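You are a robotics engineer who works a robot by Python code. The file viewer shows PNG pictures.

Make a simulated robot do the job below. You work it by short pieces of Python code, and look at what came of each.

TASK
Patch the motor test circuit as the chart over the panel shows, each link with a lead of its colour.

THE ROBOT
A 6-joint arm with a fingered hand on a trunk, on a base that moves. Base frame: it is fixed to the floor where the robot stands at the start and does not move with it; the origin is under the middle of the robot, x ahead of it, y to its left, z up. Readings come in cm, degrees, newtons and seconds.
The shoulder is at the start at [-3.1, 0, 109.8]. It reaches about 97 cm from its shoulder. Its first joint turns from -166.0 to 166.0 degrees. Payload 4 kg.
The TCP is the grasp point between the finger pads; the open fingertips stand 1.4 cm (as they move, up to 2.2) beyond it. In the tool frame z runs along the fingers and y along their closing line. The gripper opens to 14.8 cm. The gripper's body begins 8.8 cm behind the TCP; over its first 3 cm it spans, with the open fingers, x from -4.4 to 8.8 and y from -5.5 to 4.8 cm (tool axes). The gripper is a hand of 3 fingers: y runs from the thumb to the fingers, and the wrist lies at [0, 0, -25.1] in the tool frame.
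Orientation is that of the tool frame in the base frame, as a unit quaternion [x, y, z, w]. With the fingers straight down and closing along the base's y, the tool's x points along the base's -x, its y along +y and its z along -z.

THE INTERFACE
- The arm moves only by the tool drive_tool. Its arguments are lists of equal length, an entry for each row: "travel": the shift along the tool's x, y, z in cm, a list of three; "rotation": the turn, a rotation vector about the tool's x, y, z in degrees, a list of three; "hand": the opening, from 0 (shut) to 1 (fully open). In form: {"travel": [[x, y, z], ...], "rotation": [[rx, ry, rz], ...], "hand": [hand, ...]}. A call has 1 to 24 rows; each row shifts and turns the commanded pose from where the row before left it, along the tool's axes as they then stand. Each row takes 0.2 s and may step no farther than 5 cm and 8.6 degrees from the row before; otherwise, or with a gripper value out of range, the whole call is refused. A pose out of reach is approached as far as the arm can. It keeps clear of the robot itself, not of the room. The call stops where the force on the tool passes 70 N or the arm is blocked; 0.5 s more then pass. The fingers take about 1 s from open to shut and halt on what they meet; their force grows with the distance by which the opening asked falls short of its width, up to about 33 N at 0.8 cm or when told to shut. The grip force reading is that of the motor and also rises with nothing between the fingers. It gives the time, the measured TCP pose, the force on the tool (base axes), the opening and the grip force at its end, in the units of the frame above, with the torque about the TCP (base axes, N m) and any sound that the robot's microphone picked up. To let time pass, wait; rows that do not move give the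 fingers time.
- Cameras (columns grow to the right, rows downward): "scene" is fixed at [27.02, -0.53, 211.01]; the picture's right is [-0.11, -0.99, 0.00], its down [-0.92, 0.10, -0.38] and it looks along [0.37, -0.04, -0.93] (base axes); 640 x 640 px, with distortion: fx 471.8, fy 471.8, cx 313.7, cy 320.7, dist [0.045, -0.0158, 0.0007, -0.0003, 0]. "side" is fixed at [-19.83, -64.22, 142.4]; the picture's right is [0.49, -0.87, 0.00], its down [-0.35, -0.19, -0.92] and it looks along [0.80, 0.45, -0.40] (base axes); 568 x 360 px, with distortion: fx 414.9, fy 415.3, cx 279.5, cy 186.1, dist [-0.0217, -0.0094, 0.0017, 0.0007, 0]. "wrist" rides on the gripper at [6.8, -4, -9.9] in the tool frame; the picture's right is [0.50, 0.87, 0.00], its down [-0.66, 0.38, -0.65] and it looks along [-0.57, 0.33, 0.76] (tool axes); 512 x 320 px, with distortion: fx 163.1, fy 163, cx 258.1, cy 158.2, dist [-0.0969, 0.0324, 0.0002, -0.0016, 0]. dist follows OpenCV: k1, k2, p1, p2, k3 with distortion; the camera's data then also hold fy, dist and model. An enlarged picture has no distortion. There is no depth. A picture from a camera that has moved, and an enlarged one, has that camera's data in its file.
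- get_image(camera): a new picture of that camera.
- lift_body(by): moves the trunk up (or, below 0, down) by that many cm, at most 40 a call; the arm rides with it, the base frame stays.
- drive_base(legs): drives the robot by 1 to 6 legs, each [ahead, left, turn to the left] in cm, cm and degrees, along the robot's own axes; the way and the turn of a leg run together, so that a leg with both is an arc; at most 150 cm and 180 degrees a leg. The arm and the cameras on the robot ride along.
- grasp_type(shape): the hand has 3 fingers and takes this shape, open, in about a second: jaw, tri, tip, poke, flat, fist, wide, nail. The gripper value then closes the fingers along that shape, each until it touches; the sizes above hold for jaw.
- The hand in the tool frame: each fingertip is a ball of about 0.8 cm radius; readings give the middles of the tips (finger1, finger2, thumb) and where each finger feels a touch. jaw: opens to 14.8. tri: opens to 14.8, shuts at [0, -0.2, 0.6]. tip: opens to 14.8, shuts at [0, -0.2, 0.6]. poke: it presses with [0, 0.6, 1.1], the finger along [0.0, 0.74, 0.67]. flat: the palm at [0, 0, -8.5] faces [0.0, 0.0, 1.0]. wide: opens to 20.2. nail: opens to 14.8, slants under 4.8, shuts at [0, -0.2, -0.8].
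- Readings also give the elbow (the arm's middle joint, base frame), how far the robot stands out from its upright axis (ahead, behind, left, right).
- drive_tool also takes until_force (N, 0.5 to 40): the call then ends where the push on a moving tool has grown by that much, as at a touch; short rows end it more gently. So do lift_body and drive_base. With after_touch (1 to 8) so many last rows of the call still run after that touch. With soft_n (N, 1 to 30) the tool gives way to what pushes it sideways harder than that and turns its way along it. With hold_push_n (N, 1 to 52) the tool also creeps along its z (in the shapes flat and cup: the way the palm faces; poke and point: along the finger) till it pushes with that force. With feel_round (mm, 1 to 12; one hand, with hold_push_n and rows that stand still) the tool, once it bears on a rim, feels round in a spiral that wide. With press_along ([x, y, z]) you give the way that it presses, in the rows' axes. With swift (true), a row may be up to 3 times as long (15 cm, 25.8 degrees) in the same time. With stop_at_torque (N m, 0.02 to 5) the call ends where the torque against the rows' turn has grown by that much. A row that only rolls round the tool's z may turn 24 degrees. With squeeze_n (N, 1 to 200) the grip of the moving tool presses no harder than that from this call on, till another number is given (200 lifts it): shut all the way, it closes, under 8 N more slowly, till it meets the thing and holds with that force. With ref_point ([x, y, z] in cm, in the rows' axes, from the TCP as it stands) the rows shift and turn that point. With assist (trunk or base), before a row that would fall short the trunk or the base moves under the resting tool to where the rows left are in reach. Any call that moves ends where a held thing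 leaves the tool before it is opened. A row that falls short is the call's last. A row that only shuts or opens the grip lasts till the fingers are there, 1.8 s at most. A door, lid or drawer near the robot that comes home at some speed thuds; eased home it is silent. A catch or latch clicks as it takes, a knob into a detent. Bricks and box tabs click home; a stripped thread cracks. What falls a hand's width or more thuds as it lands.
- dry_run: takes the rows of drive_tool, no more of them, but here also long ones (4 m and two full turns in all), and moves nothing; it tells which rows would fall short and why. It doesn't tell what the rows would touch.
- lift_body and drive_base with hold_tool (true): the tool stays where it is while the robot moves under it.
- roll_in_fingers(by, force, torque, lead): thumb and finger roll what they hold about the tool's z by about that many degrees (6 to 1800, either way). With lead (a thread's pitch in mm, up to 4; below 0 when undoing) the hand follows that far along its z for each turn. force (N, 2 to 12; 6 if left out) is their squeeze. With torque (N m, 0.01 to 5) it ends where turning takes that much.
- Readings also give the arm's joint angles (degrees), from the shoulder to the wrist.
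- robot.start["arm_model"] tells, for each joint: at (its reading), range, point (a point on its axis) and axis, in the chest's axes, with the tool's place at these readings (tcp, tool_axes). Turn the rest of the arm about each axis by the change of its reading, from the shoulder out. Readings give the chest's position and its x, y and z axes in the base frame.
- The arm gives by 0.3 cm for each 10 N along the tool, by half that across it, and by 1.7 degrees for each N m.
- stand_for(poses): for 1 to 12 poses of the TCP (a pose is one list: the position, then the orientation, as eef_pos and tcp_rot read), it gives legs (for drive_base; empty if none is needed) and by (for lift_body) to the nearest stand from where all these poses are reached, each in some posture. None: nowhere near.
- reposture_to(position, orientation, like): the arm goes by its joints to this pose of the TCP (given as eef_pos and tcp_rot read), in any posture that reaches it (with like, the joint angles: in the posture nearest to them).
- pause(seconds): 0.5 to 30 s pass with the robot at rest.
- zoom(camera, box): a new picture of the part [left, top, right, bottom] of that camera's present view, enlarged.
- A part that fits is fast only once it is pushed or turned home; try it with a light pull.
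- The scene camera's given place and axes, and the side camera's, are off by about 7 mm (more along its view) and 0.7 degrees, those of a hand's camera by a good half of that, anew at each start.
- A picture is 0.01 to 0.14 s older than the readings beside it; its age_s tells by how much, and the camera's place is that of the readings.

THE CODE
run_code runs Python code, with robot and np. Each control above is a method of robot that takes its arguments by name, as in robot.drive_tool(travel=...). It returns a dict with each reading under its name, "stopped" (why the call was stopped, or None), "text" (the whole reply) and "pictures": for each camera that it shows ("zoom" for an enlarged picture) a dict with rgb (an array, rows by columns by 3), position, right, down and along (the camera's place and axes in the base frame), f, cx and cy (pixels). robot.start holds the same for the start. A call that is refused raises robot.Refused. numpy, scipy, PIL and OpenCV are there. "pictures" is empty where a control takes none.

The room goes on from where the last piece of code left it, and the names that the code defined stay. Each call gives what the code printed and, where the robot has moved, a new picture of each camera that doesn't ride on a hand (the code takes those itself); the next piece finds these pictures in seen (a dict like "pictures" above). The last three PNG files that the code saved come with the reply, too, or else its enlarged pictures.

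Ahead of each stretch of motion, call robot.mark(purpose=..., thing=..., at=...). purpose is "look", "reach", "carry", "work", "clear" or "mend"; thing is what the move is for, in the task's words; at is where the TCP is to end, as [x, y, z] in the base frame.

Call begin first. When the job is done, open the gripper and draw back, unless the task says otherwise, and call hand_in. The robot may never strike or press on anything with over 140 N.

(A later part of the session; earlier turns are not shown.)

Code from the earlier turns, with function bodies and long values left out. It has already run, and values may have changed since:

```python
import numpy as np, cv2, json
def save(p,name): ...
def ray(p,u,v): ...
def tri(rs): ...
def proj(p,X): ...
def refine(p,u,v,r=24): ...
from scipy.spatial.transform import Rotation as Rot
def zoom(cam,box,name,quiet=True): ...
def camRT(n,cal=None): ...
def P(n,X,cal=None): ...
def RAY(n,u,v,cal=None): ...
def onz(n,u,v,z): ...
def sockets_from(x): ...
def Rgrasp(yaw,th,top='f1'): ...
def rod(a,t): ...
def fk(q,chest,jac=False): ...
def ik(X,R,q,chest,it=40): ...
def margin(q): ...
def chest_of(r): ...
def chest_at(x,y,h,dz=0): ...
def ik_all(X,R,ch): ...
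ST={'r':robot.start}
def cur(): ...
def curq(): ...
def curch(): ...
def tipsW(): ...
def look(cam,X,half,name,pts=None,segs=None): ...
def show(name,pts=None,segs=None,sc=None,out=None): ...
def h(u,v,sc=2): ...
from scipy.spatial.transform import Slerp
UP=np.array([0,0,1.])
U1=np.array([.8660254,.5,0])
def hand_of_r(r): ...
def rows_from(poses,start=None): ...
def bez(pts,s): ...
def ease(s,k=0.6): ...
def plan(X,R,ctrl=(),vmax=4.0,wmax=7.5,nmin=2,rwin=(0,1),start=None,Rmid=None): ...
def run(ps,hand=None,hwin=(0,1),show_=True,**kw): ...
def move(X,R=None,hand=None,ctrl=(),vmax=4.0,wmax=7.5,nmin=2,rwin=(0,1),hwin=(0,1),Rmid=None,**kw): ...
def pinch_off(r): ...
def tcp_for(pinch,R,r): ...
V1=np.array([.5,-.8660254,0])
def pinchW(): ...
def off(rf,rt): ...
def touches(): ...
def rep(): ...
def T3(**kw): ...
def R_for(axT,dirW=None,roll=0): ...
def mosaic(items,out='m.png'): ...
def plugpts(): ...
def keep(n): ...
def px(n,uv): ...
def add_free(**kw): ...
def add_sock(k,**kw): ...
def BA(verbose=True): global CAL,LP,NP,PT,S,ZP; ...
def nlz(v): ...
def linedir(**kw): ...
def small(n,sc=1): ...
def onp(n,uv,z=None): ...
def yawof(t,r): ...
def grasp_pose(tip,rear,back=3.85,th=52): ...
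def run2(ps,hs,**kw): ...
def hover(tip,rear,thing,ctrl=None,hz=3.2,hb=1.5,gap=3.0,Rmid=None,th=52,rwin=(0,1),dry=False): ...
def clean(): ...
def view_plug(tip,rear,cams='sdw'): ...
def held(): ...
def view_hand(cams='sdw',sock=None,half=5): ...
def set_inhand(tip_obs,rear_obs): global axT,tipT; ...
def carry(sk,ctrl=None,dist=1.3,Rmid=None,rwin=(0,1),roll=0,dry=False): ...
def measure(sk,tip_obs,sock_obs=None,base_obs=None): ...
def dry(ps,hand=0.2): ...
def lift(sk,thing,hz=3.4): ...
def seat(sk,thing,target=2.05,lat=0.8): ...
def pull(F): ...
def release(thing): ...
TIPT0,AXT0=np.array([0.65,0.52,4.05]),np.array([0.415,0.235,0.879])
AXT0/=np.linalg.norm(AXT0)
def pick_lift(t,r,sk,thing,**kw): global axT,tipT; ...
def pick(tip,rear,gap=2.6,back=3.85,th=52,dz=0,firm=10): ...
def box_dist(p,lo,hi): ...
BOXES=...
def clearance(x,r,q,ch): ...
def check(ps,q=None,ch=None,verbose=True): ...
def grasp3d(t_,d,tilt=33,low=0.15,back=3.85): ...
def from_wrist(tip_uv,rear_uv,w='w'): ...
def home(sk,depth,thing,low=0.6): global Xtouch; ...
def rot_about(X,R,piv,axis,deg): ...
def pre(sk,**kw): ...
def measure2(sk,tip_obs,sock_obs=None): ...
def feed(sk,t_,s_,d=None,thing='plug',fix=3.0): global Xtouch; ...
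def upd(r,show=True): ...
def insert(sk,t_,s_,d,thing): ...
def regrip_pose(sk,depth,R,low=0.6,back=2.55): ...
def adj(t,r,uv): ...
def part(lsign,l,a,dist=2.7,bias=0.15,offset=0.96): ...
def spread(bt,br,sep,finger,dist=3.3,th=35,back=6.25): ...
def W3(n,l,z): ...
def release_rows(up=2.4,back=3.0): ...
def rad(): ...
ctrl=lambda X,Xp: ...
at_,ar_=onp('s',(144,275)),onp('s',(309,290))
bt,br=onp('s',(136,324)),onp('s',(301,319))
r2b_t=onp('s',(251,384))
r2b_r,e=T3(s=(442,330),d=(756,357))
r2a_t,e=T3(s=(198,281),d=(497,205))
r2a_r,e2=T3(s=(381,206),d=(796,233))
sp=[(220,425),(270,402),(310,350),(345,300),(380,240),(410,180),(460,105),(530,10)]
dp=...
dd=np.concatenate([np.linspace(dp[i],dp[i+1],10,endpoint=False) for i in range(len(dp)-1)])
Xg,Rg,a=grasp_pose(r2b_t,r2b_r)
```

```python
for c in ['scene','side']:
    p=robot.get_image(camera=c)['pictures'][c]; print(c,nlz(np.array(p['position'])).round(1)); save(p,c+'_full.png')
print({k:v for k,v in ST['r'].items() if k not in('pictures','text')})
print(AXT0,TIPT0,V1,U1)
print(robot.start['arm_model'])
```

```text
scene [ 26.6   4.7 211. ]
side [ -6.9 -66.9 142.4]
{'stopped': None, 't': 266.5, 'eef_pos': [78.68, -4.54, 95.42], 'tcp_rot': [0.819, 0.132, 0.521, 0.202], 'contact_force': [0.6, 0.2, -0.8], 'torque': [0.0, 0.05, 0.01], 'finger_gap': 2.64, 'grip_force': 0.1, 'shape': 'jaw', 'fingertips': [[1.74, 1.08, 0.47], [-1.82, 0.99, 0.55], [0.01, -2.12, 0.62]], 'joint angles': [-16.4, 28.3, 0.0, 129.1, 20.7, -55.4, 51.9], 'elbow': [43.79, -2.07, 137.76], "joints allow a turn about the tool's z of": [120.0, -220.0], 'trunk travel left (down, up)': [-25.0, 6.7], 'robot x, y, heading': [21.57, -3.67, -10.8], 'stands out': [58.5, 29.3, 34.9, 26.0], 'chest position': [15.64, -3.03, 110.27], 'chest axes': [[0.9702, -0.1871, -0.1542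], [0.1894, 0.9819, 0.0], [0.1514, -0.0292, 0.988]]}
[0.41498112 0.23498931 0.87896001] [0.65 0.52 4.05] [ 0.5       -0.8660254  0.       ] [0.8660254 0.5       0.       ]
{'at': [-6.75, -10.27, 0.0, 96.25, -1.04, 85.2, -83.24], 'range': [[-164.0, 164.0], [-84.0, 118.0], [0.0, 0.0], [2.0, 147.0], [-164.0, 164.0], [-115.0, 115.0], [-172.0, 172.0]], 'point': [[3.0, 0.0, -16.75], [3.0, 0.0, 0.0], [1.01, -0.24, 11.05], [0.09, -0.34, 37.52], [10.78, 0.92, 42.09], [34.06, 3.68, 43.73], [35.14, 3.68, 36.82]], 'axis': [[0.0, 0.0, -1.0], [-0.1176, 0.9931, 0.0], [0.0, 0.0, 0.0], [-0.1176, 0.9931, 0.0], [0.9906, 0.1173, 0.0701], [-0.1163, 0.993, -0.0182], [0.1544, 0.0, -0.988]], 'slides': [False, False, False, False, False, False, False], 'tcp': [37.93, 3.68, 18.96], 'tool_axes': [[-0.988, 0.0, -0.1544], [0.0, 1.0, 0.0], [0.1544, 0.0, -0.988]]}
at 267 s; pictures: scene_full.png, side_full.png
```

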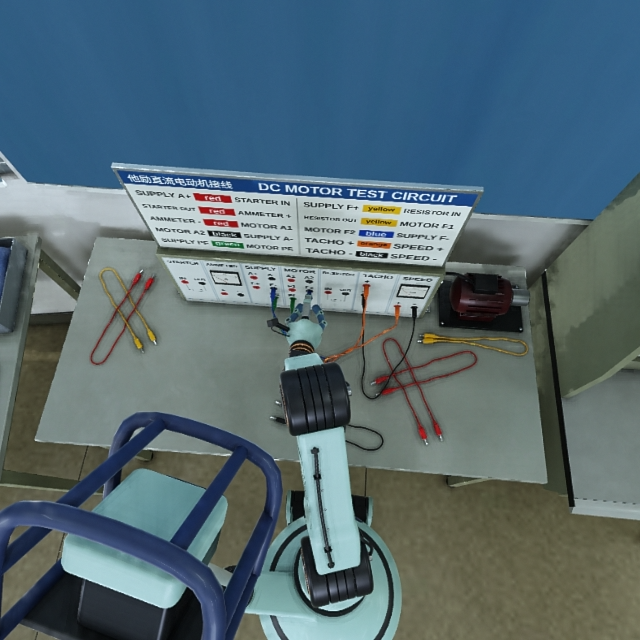

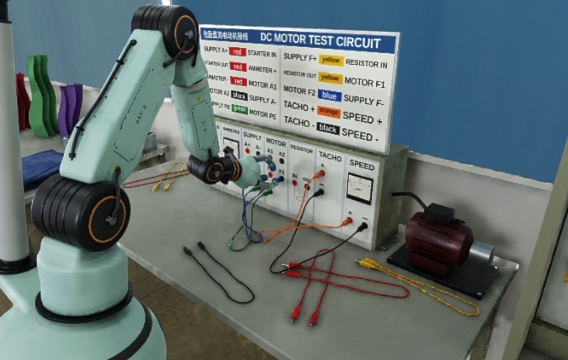

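```python
from scipy.interpolate import CubicSpline, PchipInterpolator
from scipy.spatial.transform import RotationSpline
BOXES['motor']=([82,-56,80],[104,-30,99])
def way(wps,vmax=4.0,wmax=7.5,start=None,nmin=3):
    """smooth path through waypoints [(X,R),...]"""
    w=[start or cur()]+list(wps); Xs=np.array([p[0] for p in w]); Rs=Rot.from_matrix([p[1] for p in w])
    seg=[max(np.linalg.norm(Xs[i+1]-Xs[i])/vmax,np.degrees((Rs[i].inv()*Rs[i+1]).magnitude())/wmax,0.3) for i in range(len(w)-1)]
    t=np.r_[0,np.cumsum(seg)]; cs=CubicSpline(t,Xs,bc_type='natural') if len(w)>2 else (lambda s:Xs[0]+(Xs[1]-Xs[0])*s/t[-1])
    rv=np.array([(Rs[0].inv()*Rs[0]).as_rotvec()]); sl=Slerp(t,Rs)
    for n in range(nmin,150):
        k=min(3,n/2); v=np.minimum(1,np.minimum((np.arange(n)+0.7)/k,(n-np.arange(n)-0.3)/k)); ss=np.cumsum(v)/v.sum()*t[-1]; ss[-1]=t[-1]
        ps=[(np.array(cs(s)),sl(s).as_matrix()) for s in ss]
        tr,ro=rows_from(ps,w[0])
        if np.linalg.norm(tr,axis=1).max()<=vmax and np.linalg.norm(ro,axis=1).max()<=wmax: return ps
def qend(ps,q=None):
    q=curq() if q is None else q
    for x,r in ps: q,e=ik(x,r,q,curch())
    return q
Xg,Rg,a=grasp_pose(r2b_t,r2b_r,back=3.95)
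ps0=way([(cur()[0]-NP*7+UP*3-LP*3,Rgrasp(5,55)),(Xg+UP*10-a*6,Rgrasp(85,52)),(Xg+UP*2.6-a*3.6,Rg),(Xg+UP*1.7-a*1.5,Rg),(Xg+UP*1.7+a*1.0,Rg)])
check(ps0); q0=qend(ps0)
lift=way([(Xg-a*3+UP*2,Rg),(W3(60,-24,100),Rgrasp(75,54)),(W3(60,-29,122),Rgrasp(45,60)),(W3(62,-22,141),Rgrasp(10,68))],start=(Xg,Rg)); check(lift,q0); q1=qend(lift,q0)
Ri=R_for(AXT0); Xp=S['AM+']-NP*1.5-Ri@TIPT0
tr_=way([(W3(63,10,142),Rgrasp(5,68)),(W3(63,40,141),Rgrasp(15,68)),(W3(62,47,133),Rgrasp(15,66)),(W3(60,33,116),Rgrasp(5,60)),(W3(66,29,97),Ri),(Xp-NP*4+UP*1.5,Ri),(Xp,Ri)],start=lift[-1]); check(tr_,q1)
dry(ps0[::3]+lift[::2]+tr_)
```

```text
plan: n 20 err 0.0 margin 7 maxstep 22 min|J6| 36 q [  33.   53.   85. -147.  -83.   77.] clear (np.float64(5.3), 'table:2', 18)
plan: n 21 err 0.0 margin 9 maxstep 6 min|J6| 85 q [  64.   -6.   93. -104.  -85.  151.] clear (np.float64(4.1), 'table:2', 0)
plan: n 43 err 0.0 margin -224 maxstep 27 min|J6| 26 q [ -43.   47.   99. -301.  -49.  389.] clear (np.float64(8.6), 'table:2', 42)
would fall short: row 8, 9, 10, 11, 12, 13, 14, 15, 16, 17, 18, 19, 20, 21 (row 8: the arm would meet the robot's body; short by 3.3 cm and 1.0 degrees; another posture of the arm reaches the last pose; with assist the robot looks for a place from which the rows are in reach)
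fingertips at the last pose, as now bent (base frame): [[85.1, 19.3, 90.0], [83.3, 17.9, 87.1], [84.1, 21.4, 87.1]]
at 267 s; pictures: scene, side
```

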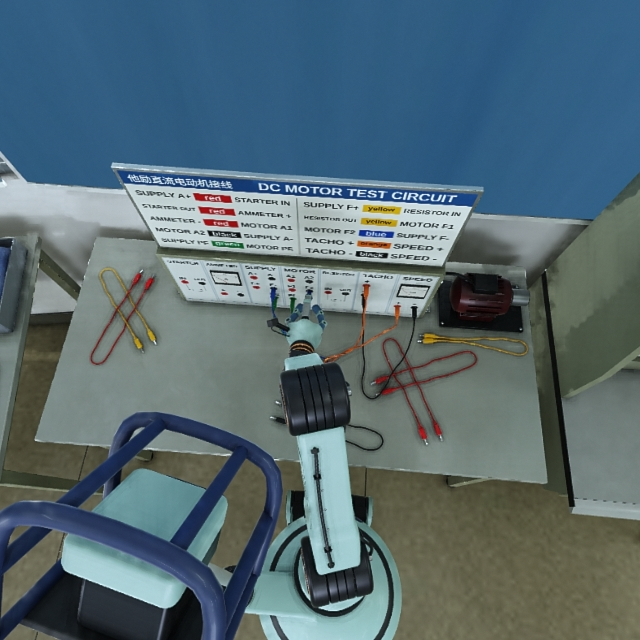

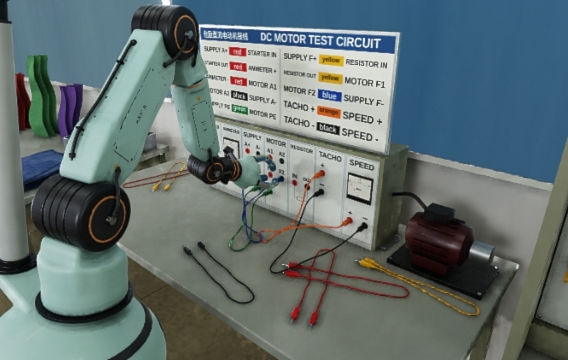

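```python
lift=way([(Xg-a*3+UP*2,Rg),(W3(59,-23,100),Rgrasp(85,55)),(W3(58,-27,122),Rgrasp(75,60)),(W3(57,-20,141),Rgrasp(65,66))],start=(Xg,Rg)); check(lift,q0); q1=qend(lift,q0)
tr_=way([(W3(56,10,142),Rgrasp(65,66)),(W3(58,42,141),Rgrasp(70,66)),(W3(59,49,132),Rgrasp(70,66)),(W3(59,37,115),Rgrasp(55,64)),(W3(66,31,98),Rgrasp(15,58)),(Xp-NP*4+UP*1.5,Ri),(Xp,Ri)],start=lift[-1]); check(tr_,q1)
q=q1
for x,r in tr_[::3]:
    q,e=ik(x,r,q,curch()); print(nlz(x).round(0),q.round(0))
dry(ps0[::3]+lift[::2]+tr_)
```

```text
plan: n 21 err 0.0 margin -18 maxstep 6 min|J6| 85 q [  59.   21.   54. -106. -133.  141.] clear (np.float64(4.1), 'table:2', 0)
plan: n 42 err 0.0 margin -18 maxstep 17 min|J6| 29 q [-43.  47.  99.  59. -49.  29.] clear (np.float64(8.6), 'table:2', 41)
[ 57. -19. 141.] [  58.   20.   56. -107. -133.  140.]
[ 57. -11. 141.] [  53.    7.   74. -110. -126.  136.]
[ 56.  -1. 141.] [  43.   -5.   88. -111. -116.  138.]
[ 56.  10. 142.] [  28.  -14.   95. -110. -103.  146.]
[ 56.  20. 144.] [   5.  -17.   94. -114.  -85.  157.]
[ 57.  31. 144.] [ -17.  -13.   89. -121.  -68.  167.]
[ 58.  40. 142.] [ -32.   -6.   86. -126.  -55.  172.]
[ 59.  48. 135.] [ -39.    2.   89. -122.  -42.  165.]
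[ 59.  47. 126.] [ -40.    1.  104. -107.  -31.  147.]
[ 59.  40. 118.] [-33.  -3. 123. -81. -30. 118.]
[ 60.  33. 109.] [-29.  -1. 136. -43. -29.  84.]
[ 64.  30. 101.] [-34.  11. 138.   4. -35.  53.]
[69. 33. 94.] [-43.  29. 125.  39. -46.  40.]
[76. 36. 89.] [-45.  44. 104.  60. -51.  31.]
would fall short: row 5, 6, 7, 8, 9 (row 5: joint 5 at its end (1 is at the shoulder); short by 14.2 cm and 7.0 degrees; another posture of the arm reaches the last pose; with assist the robot looks for a place from which the rows are in reach)
fingertips at the last pose, as now bent (base frame): [[85.1, 19.3, 90.0], [83.4, 17.9, 87.1], [84.1, 21.4, 87.1]]
at 267 s; pictures: scene, side
```

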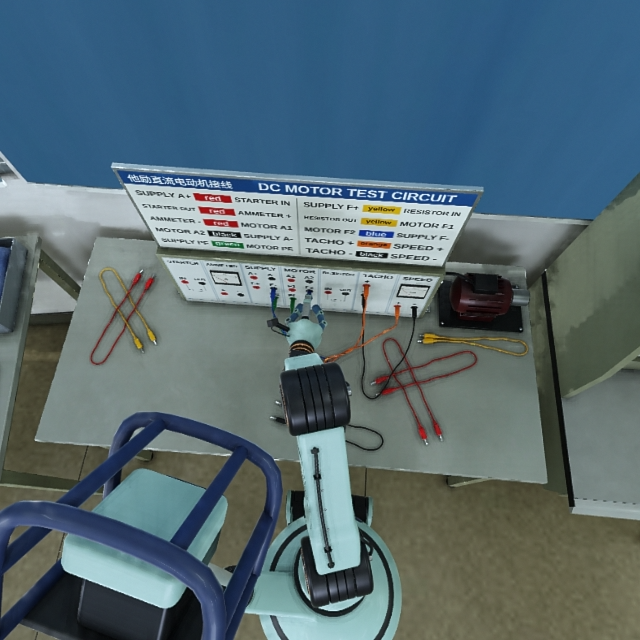

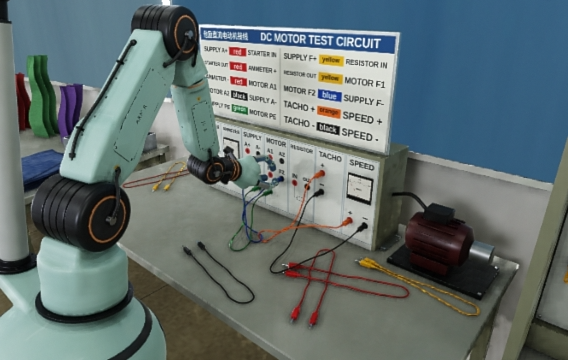

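```python
lift=way([(Xg-a*3+UP*2,Rg),(W3(60,-23,100),Rgrasp(65,56)),(W3(60,-27,122),Rgrasp(35,66)),(W3(59,-21,141),Rgrasp(25,76))],start=(Xg,Rg)); check(lift,q0); q1=qend(lift,q0)
tr_=way([(W3(57,10,142),Rgrasp(55,78)),(W3(58,42,141),Rgrasp(80,76)),(W3(59,49,132),Rgrasp(80,72)),(W3(60,38,115),Rgrasp(58,65)),(W3(67,32,98),Rgrasp(15,58)),(Xp-NP*4+UP*1.5,Ri),(Xp,Ri)],start=lift[-1]); check(tr_,q1)
q=q0
for x,r in (lift+tr_)[::3]:
    q,e=ik(x,r,q,curch()); print(nlz(x).round(0),q.round(0))
dry(ps0[::3]+lift[::2]+tr_)
```

```text
plan: n 20 err 0.0 margin 12 maxstep 5 min|J6| 85 q [  68.   -0.   92.  -97. -103.  141.] clear (np.float64(4.1), 'table:2', 0)
plan: n 42 err 0.0 margin 10 maxstep 16 min|J6| 30 q [-43.  47.  99.  59. -49.  29.] clear (np.float64(8.6), 'table:2', 41)
[ 61. -14.  82.] [  34.   56.   81. -148.  -85.   77.]
[ 62. -20.  88.] [  41.   52.   78. -144.  -91.   83.]
[ 60. -23.  99.] [  51.   38.   89. -134.  -93.   92.]
[ 60. -26. 110.] [  58.   28.   91. -125.  -98.  103.]
[ 60. -27. 121.] [  64.   19.   93. -114. -100.  117.]
[ 60. -25. 132.] [  66.    9.   92. -105. -102.  129.]
[ 59. -21. 140.] [  68.    1.   92.  -98. -103.  140.]
[ 59. -18. 141.] [  66.   -2.   95.  -98. -104.  140.]
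[ 58.  -8. 141.] [  58.  -10.  103.  -98. -105.  139.]
[ 57.   2. 141.] [  44.  -17.  108.  -98. -101.  140.]
[ 57.  13. 142.] [ 25. -20. 108. -99. -91. 144.]
[ 57.  23. 144.] [   1.  -18.  102. -102.  -77.  150.]
[ 57.  34. 144.] [ -18.  -10.   94. -106.  -67.  154.]
[ 58.  43. 140.] [ -29.    1.   88. -108.  -61.  151.]
[ 59.  49. 131.] [ -35.    7.   91. -106.  -52.  144.]
[ 59.  45. 123.] [-34.   3. 110. -94. -39. 129.]
[ 60.  37. 114.] [-28.   0. 126. -73. -34. 107.]
[ 63.  32. 106.] [-30.   5. 136. -29. -30.  73.]
[67. 32. 99.] [-37.  17. 132.  17. -37.  47.]
[71. 35. 92.] [-45.  35. 118.  48. -49.  37.]
[77. 36. 89.] [-43.  46. 101.  60. -49.  30.]
would fall short: row 9, 10, 11, 12, 13, 14, 15, 16, 17, 18, 19, 20 (row 9: the arm would meet the robot's body; short by 9.8 cm and 10.0 degrees; another posture of the arm reaches the last pose; with assist the robot looks for a place from which the rows are in reach)
fingertips at the last pose, as now bent (base frame): [[85.0, 19.4, 90.0], [83.3, 18.0, 87.1], [84.0, 21.5, 87.2]]
at 267 s; pictures: scene, side
```

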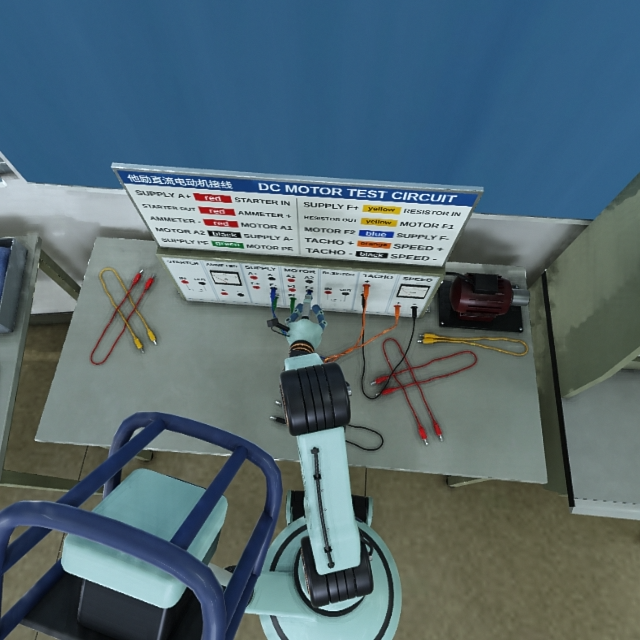

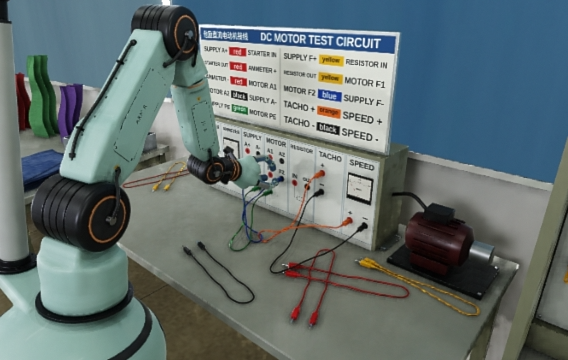

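```python
clean()
look('scene',W3(76,-35,80.5),18,'s')
def nl(uv,z=80.3): return nlz(onp('s',uv,z))[:2].round(1).tolist()
print('Ya cord',[nl(p) for p in [(190,286),(250,294),(300,296),(350,298),(400,295),(425,291),(480,295),(520,293),(570,302)]])
print('Yb cord',[nl(p) for p in [(190,305),(250,308),(300,311),(350,317),(400,327),(450,339),(480,346),(530,360),(580,374)]])
print('R2',[nl(p) for p in [(50,452),(110,438),(165,408),(230,393),(290,372),(335,361),(370,371),(386,398)]])
look('scene',W3(77,-25,80.5),5,'s2',[at_,ar_,bt,br])
look('side',W3(77,-25,80.5),5,'d',[at_,ar_,bt,br])
```

```text
Ya cord [[77.8, -27.3], [77.5, -30.7], [77.6, -33.5], [77.8, -36.2], [78.2, -39.1], [78.5, -40.5], [78.5, -43.5], [78.8, -45.8], [78.5, -48.5]]
Yb cord [[76.6, -27.3], [76.7, -30.6], [76.7, -33.4], [76.6, -36.2], [76.2, -39.0], [75.7, -41.7], [75.5, -43.3], [74.9, -46.1], [74.3, -48.8]]
R2 [[67.4, -19.5], [68.5, -22.8], [70.4, -25.8], [71.6, -29.4], [73.1, -32.7], [73.9, -35.3], [73.5, -37.2], [72.0, -38.0]]
at 267 s; pictures: s.png, s2.png, d.png
```

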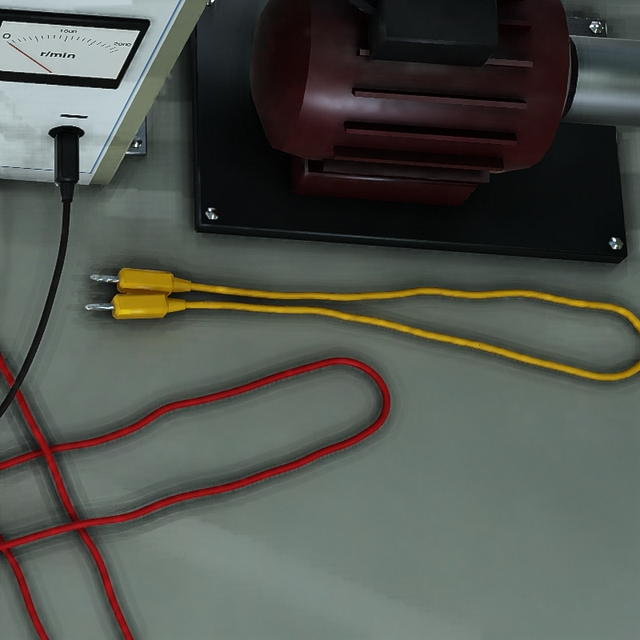

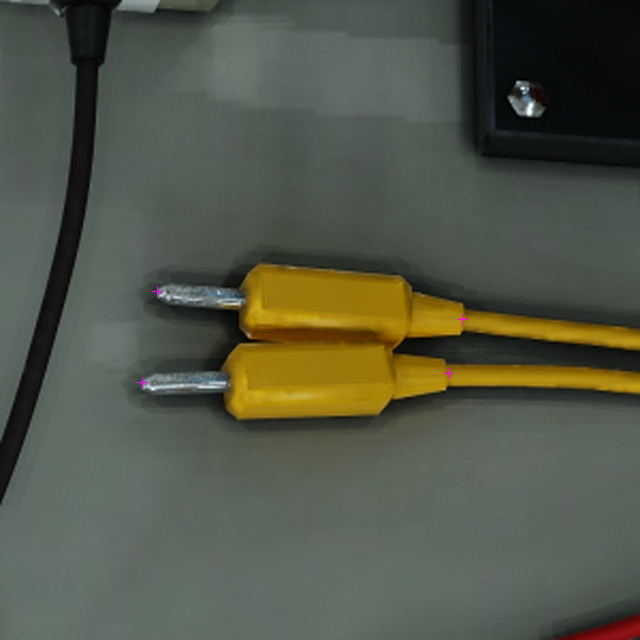

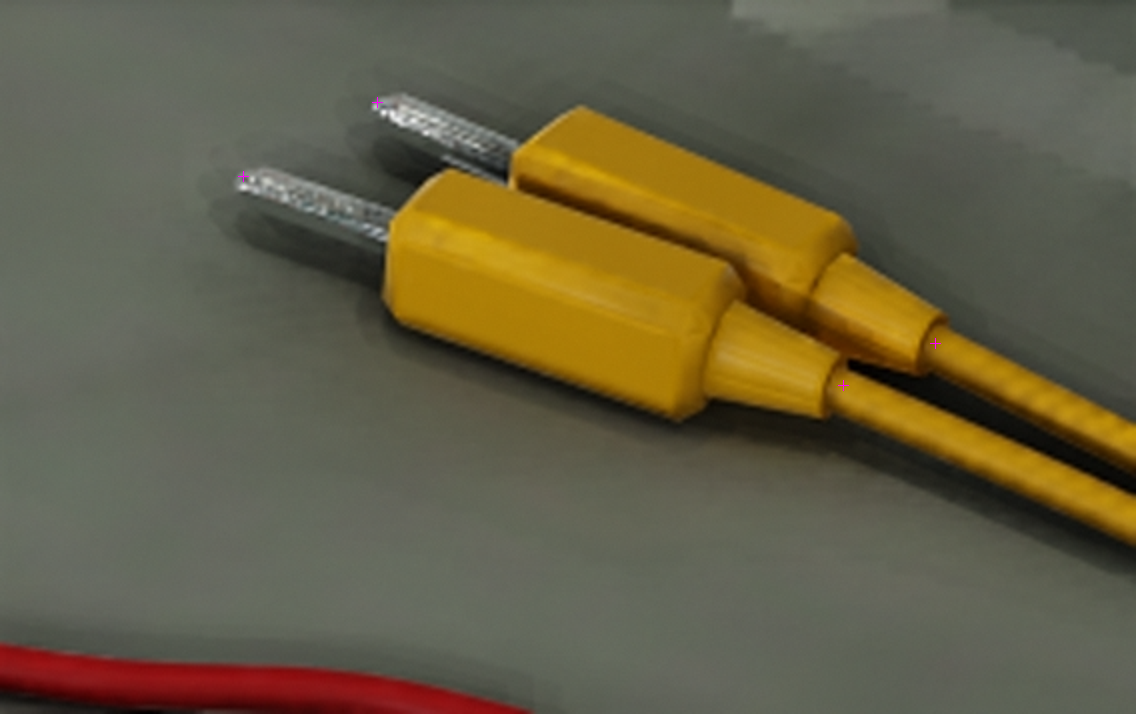

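```python
a55=np.array([np.cos(np.radians(55)),np.sin(np.radians(55)),0])
Rs=Rot.from_rotvec(a55*np.radians(12)).as_matrix()@Rgrasp(55,35)
ft=np.array(ST['r']['fingertips']); spot=W3(77.25,-39.7,81.0); Xs=spot-Rs@ft[1]
print('tips at spot',[nlz(Xs+Rs@t).round(2) for t in ft],'wrist',nlz(Xs-Rs[:,2]*25.1).round(1))
X,R=cur()
ps=way([(X-NP*6+UP*4-LP*2,Rgrasp(0,55)),(W3(70,-8,104),Rgrasp(22,47)),(W3(73,-21,97),Rgrasp(48,38))])
assert check(ps)
robot.mark(purpose='reach',thing='yellow lead',at=Xs.tolist())
r=run(ps)
if not r['stopped']:
    upd(robot.drive_base(legs=[[0,-16,0]]))
    print(nlz(cur()[0]).round(1),ST['r']['robot x, y, heading'])
    ps=plan(Xs+UP*1.6,Rs,ctrl=[Xs+UP*7-NP*0.7],vmax=3.5,wmax=6)
    if check(ps): run(ps)
clean(); 
look('wrist',spot,7,'w',[spot-UP*0.7]); look('scene',spot,10,'s',[spot-UP*0.7]); look('side',spot,14,'d',[spot-UP*0.7])
```

```text
tips at spot [array([ 77.09, -36.88,  83.17]), array([ 77.25, -39.7 ,  81.  ]), array([ 74.04, -38.21,  81.71])] wrist [ 74.2 -53.5 102.5]
plan: n 15 err 0.0 margin 9 maxstep 26 min|J6| 27 q [  38.   35.   86. -132.  -67.  118.] clear (np.float64(9.4), 'MF2:2', 0)
t 269.9 pos [67.57, -35.05, 97.15] F [-0.7, 0.3, 0.0] gap 2.64 grip 0.0  
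t 271.8 pos [64.56, -50.75, 97.09] F [0.6, 0.5, 0.9] gap 2.64 grip 0.2  
[ 73.2 -37.2  97.1] [18.23, -19.65, -10.9]
plan: n 5 err 0.0 margin 22 maxstep 7 min|J6| 68 q [  34.   61.   56. -142.  -78.  128.] clear (np.float64(1.8), 'motor:2', 4)
t 273.2 pos [67.08, -52.43, 84.02] F [-0.4, 0.4, 0.0] gap 2.64 grip 0.1
at 273 s; pictures: scene, side, w.png, s.png, d.png
```

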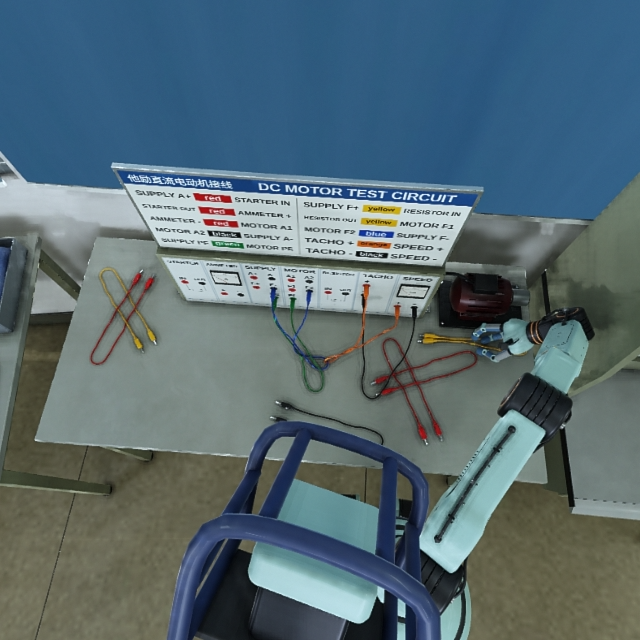

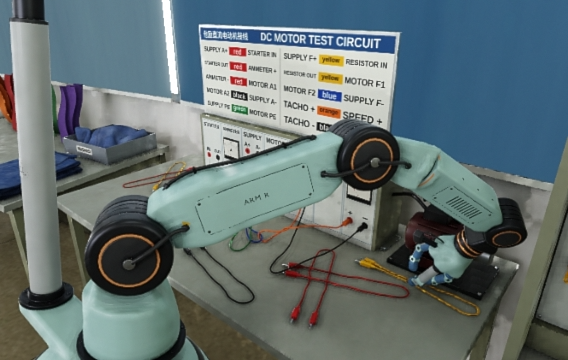

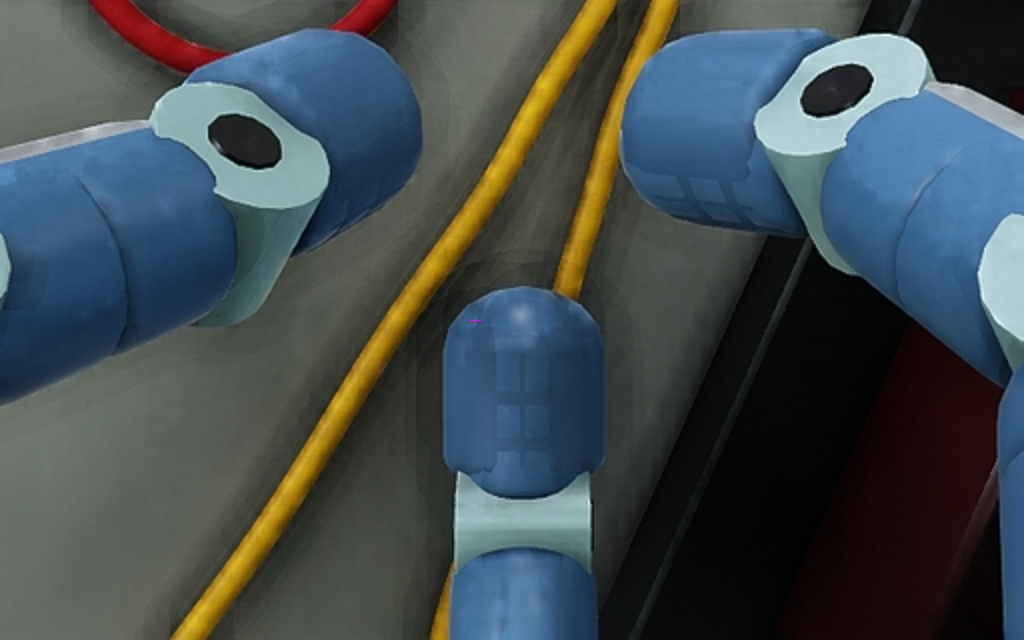

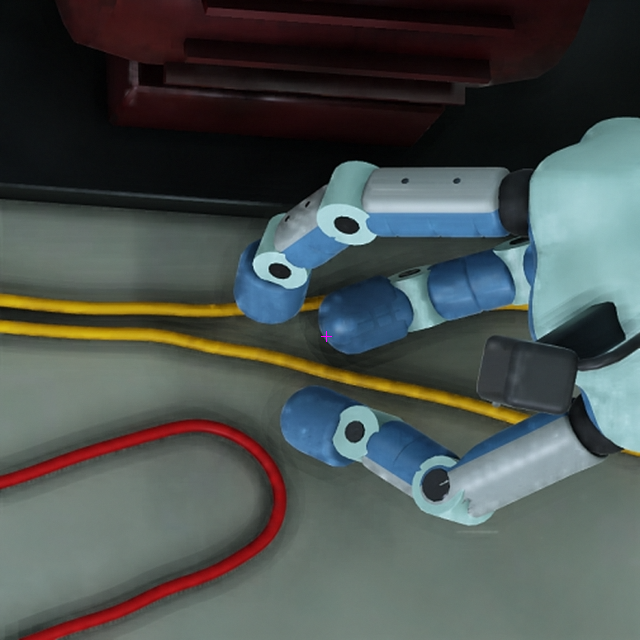

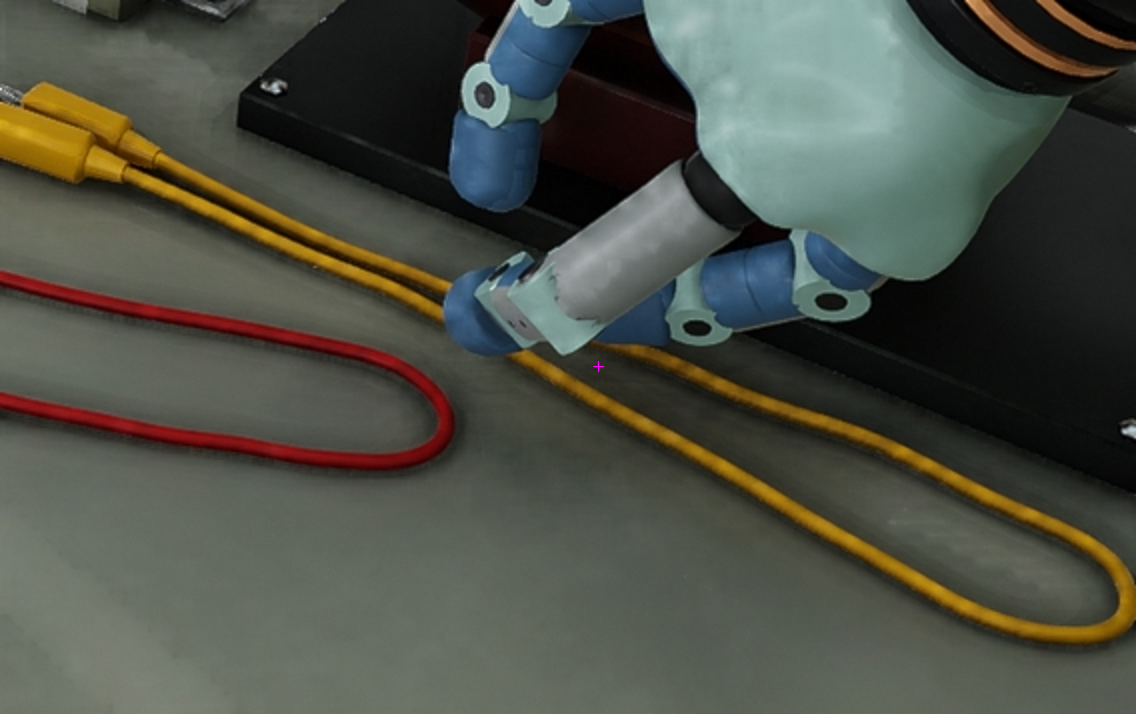

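```python
robot.mark(purpose='work',thing='part the two yellow plugs',at=(W3(74.8,-26.5,81.0)-Rs@ft[1]).tolist())
Xs2=Xs-NP*0.1
r=run([(Xs2+UP*z,Rs) for z in [1.1,0.7,0.4,0.15,-0.05,-0.2]],until_force=2); rep()
X,R=cur(); zc=X[2]+0.05
def at(n,l,dz=0):
    p=W3(n,l,81.0)-Rs@ft[1]; p[2]=zc+dz; return (p,R)
ps=way([at(76.6,-35.5),at(75.8,-30.5),at(75.2,-28.0)],vmax=1.6)
r=run(ps); rep()
clean(); c=W3(75.5,-27,80.7); look('scene',c,9,'s'); look('side',c,10,'d'); look('wrist',c,7,'w')
```

```text
t 275.2 pos [66.84, -52.76, 82.26] F [-0.6, 0.6, 1.2] gap 2.64 grip 0.1  stopped in row 6: the force on the tool changed by as much as was asked; the commanded pose now lies on the row's line, as far along as the tool got
tipsW [[68.19, -51.15, 82.92], [67.82, -54.05, 80.8], [64.88, -52.03, 81.55]]
touchW [None, [67.73, -54.35, 80.01], None]
t 277.8 pos [67.57, -40.78, 82.34] F [0.5, -1.5, 3.3] gap 2.66 grip 0.0  
tipsW [[68.92, -39.17, 82.99], [68.55, -42.07, 80.88], [65.61, -40.04, 81.63]]
touchW [None, [68.43, -42.02, 80.1], None]
at 278 s; pictures: scene, side, s.png, d.png, w.png
```

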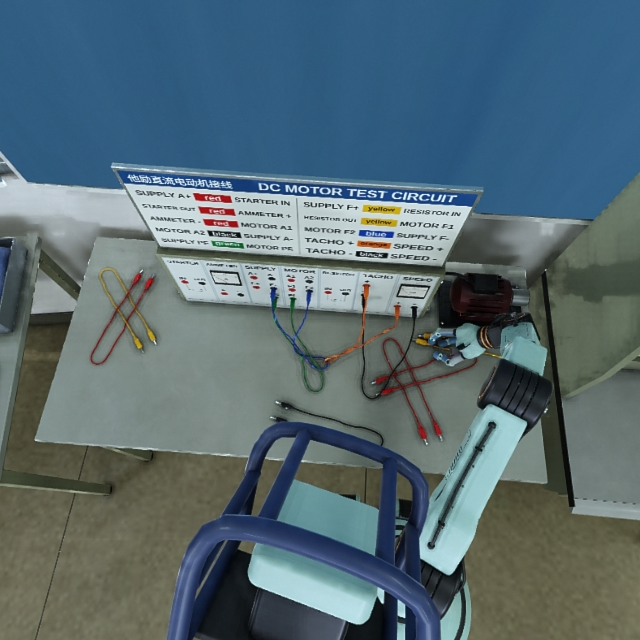

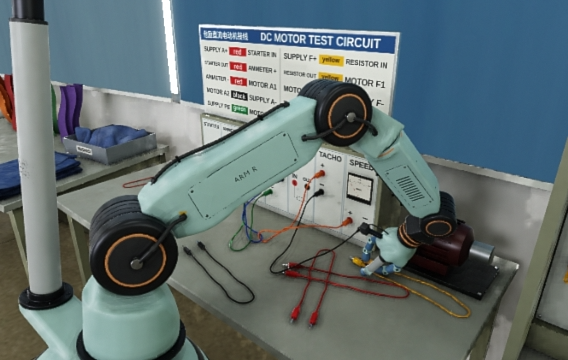

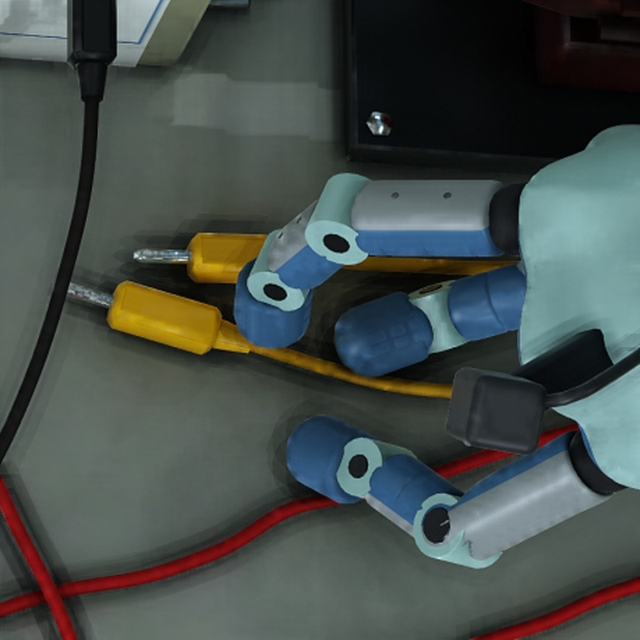

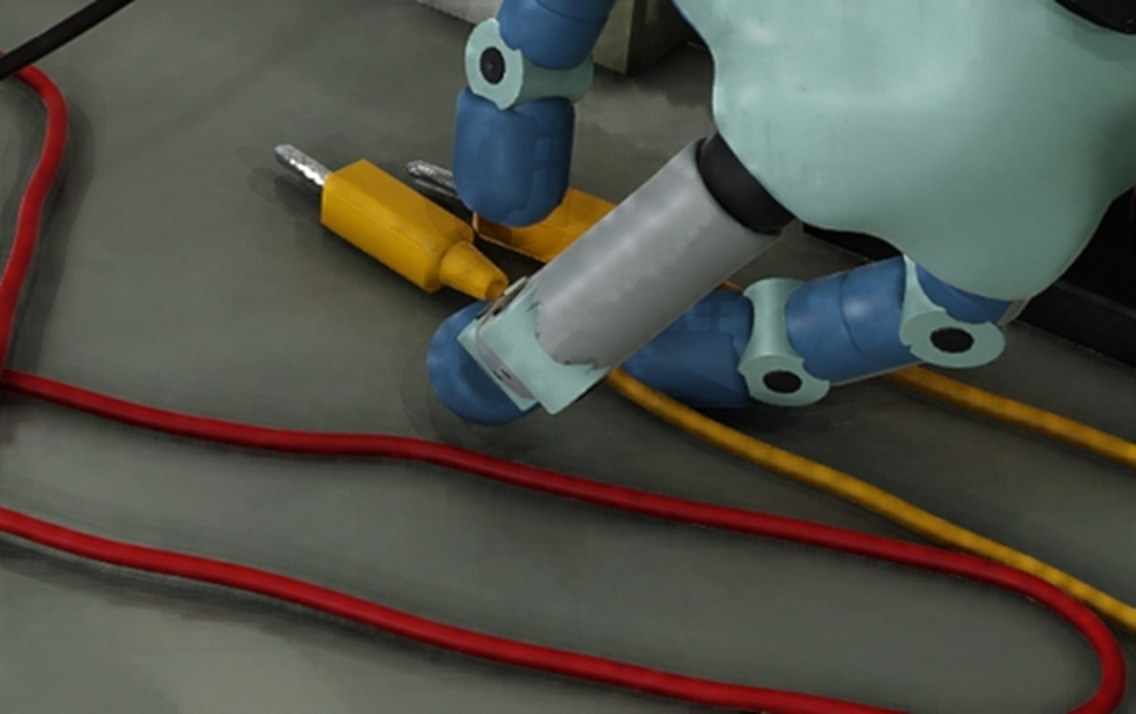

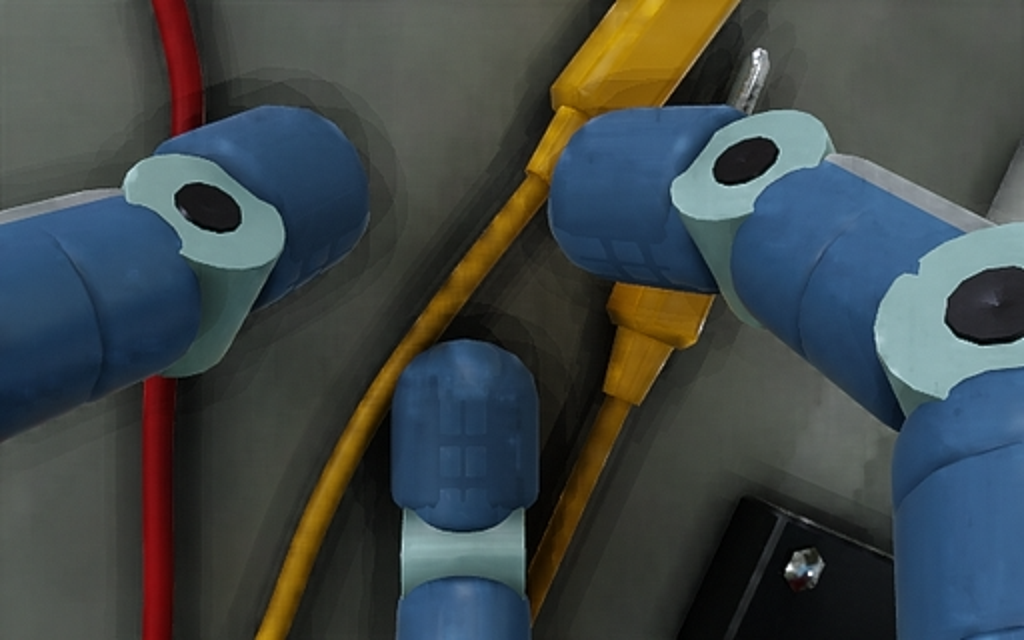

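```python
zc+=0.06
ps=way([at(75.75,-27.2),at(76.05,-25.6)],vmax=0.9)+way([at(75.6,-24.9),at(74.6,-24.2),at(73.9,-23.7)],vmax=0.7,start=at(76.05,-25.6))
r=run(ps); rep()
clean(); c=W3(75.5,-24,80.7); look('scene',c,9,'s'); look('side',c,10,'d'); look('wrist',c,7,'w')
```

```text
t 280.4 pos [66.87, -36.41, 82.45] F [1.0, -0.3, 2.2] gap 2.67 grip 0.1  
tipsW [[68.22, -34.8, 83.11], [67.76, -37.8, 80.91], [64.91, -35.67, 81.74]]
touchW [None, [67.5, -37.63, 80.14], None]
at 280 s; pictures: scene, side, s.png, d.png, w.png
```

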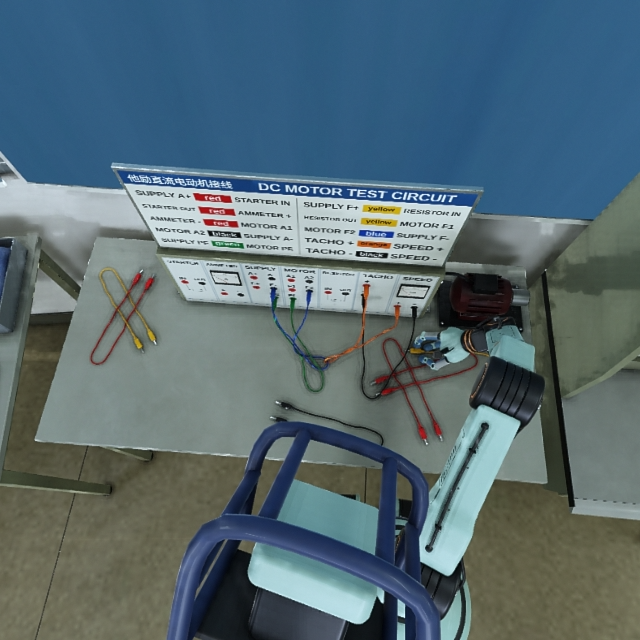

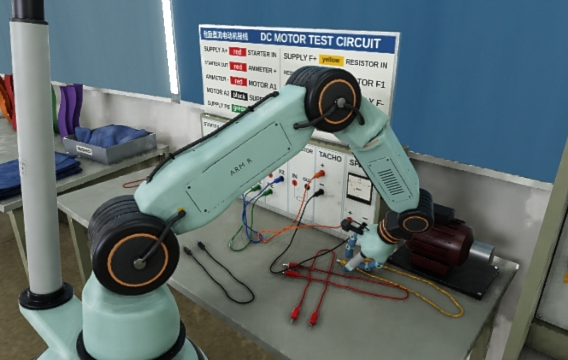

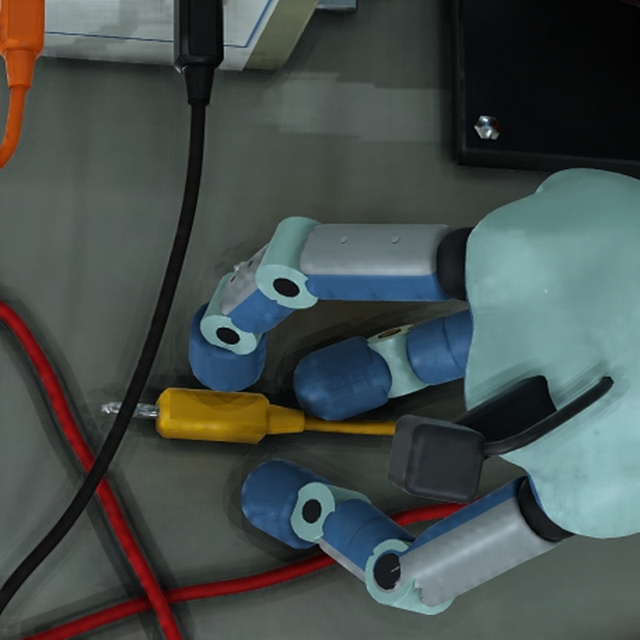

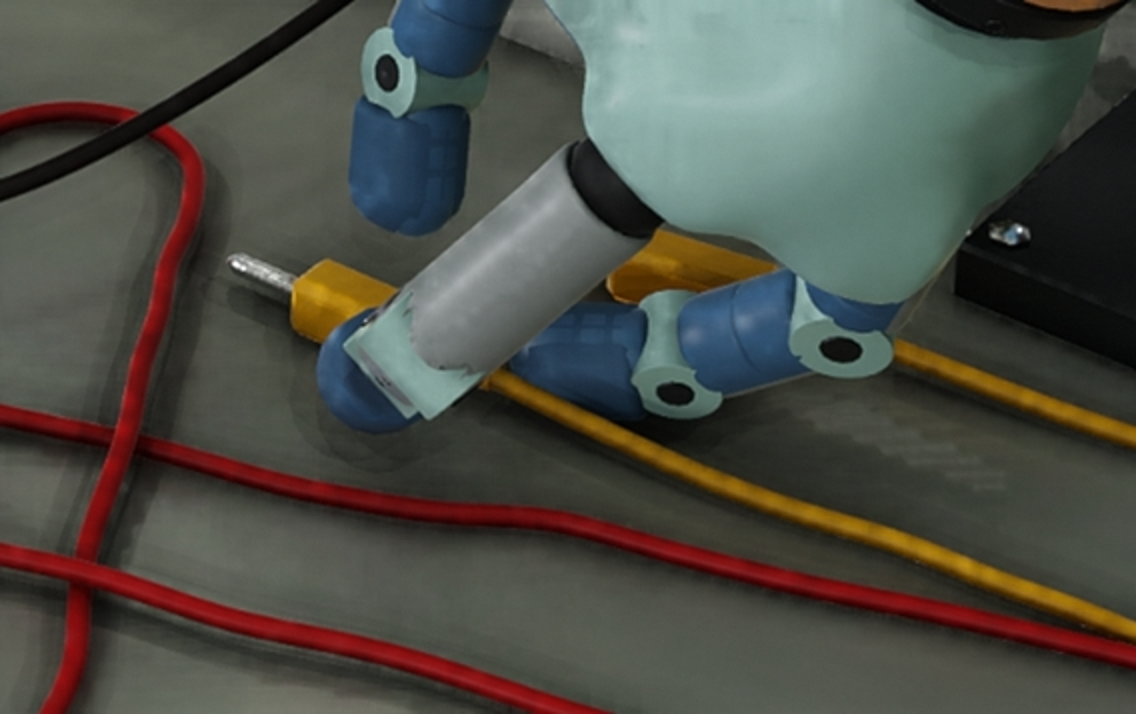

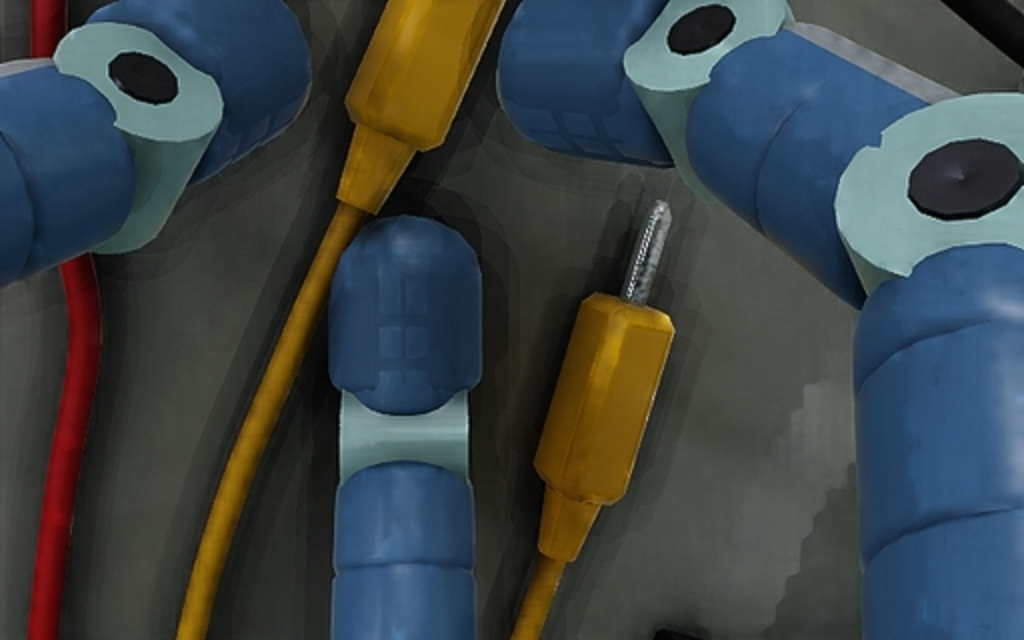

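```python
bt,e=T3(s=(101,409),d=(228,261)); br=onp('s',(304,421)); print(nlz(bt).round(2),e,nlz(br).round(2),nlz(onp('w',(356,208))).round(2),np.linalg.norm(bt-br),yawof(bt,br))
bt[2]=ZP
Xg,Rg,a=grasp_pose(bt,br); X,R=cur()
ps=plan(Xg+UP*1.6-a*0.3,Rg,ctrl=[X+UP*1.6+NP*0.5],vmax=1.5,wmax=6,rwin=(0.15,1)); assert check(ps)
robot.mark(purpose='reach',thing='yellow plug',at=Xg.tolist())
run(ps); rep(); print(rad())
clean(); view_plug(bt,br,'sw')
```

```text
[ 72.76 -17.61  80.68] [np.float64(0.0005967309665721682), np.float64(0.000596730966584335)] [ 72.84 -23.24  80.73] [ 72.99 -23.21  80.73] 5.622742300556399 79.62831928117058
plan: n 8 err 0.0 margin 31 maxstep 5 min|J6| 58 q [  25.   56.   77. -130.  -77.   94.] clear (np.float64(3.1), 'motor:0', 7)
t 282.4 pos [67.36, -35.29, 83.01] F [-0.2, 0.3, 0.3] gap 2.69 grip 0.1  
tipsW [[67.73, -33.53, 84.29], [69.13, -35.87, 81.85], [65.52, -35.12, 81.8]]
touchW [None, None, None]
[2.11, 2.13, 2.12]
at 282 s; pictures: scene, side, s.png, w.png
```

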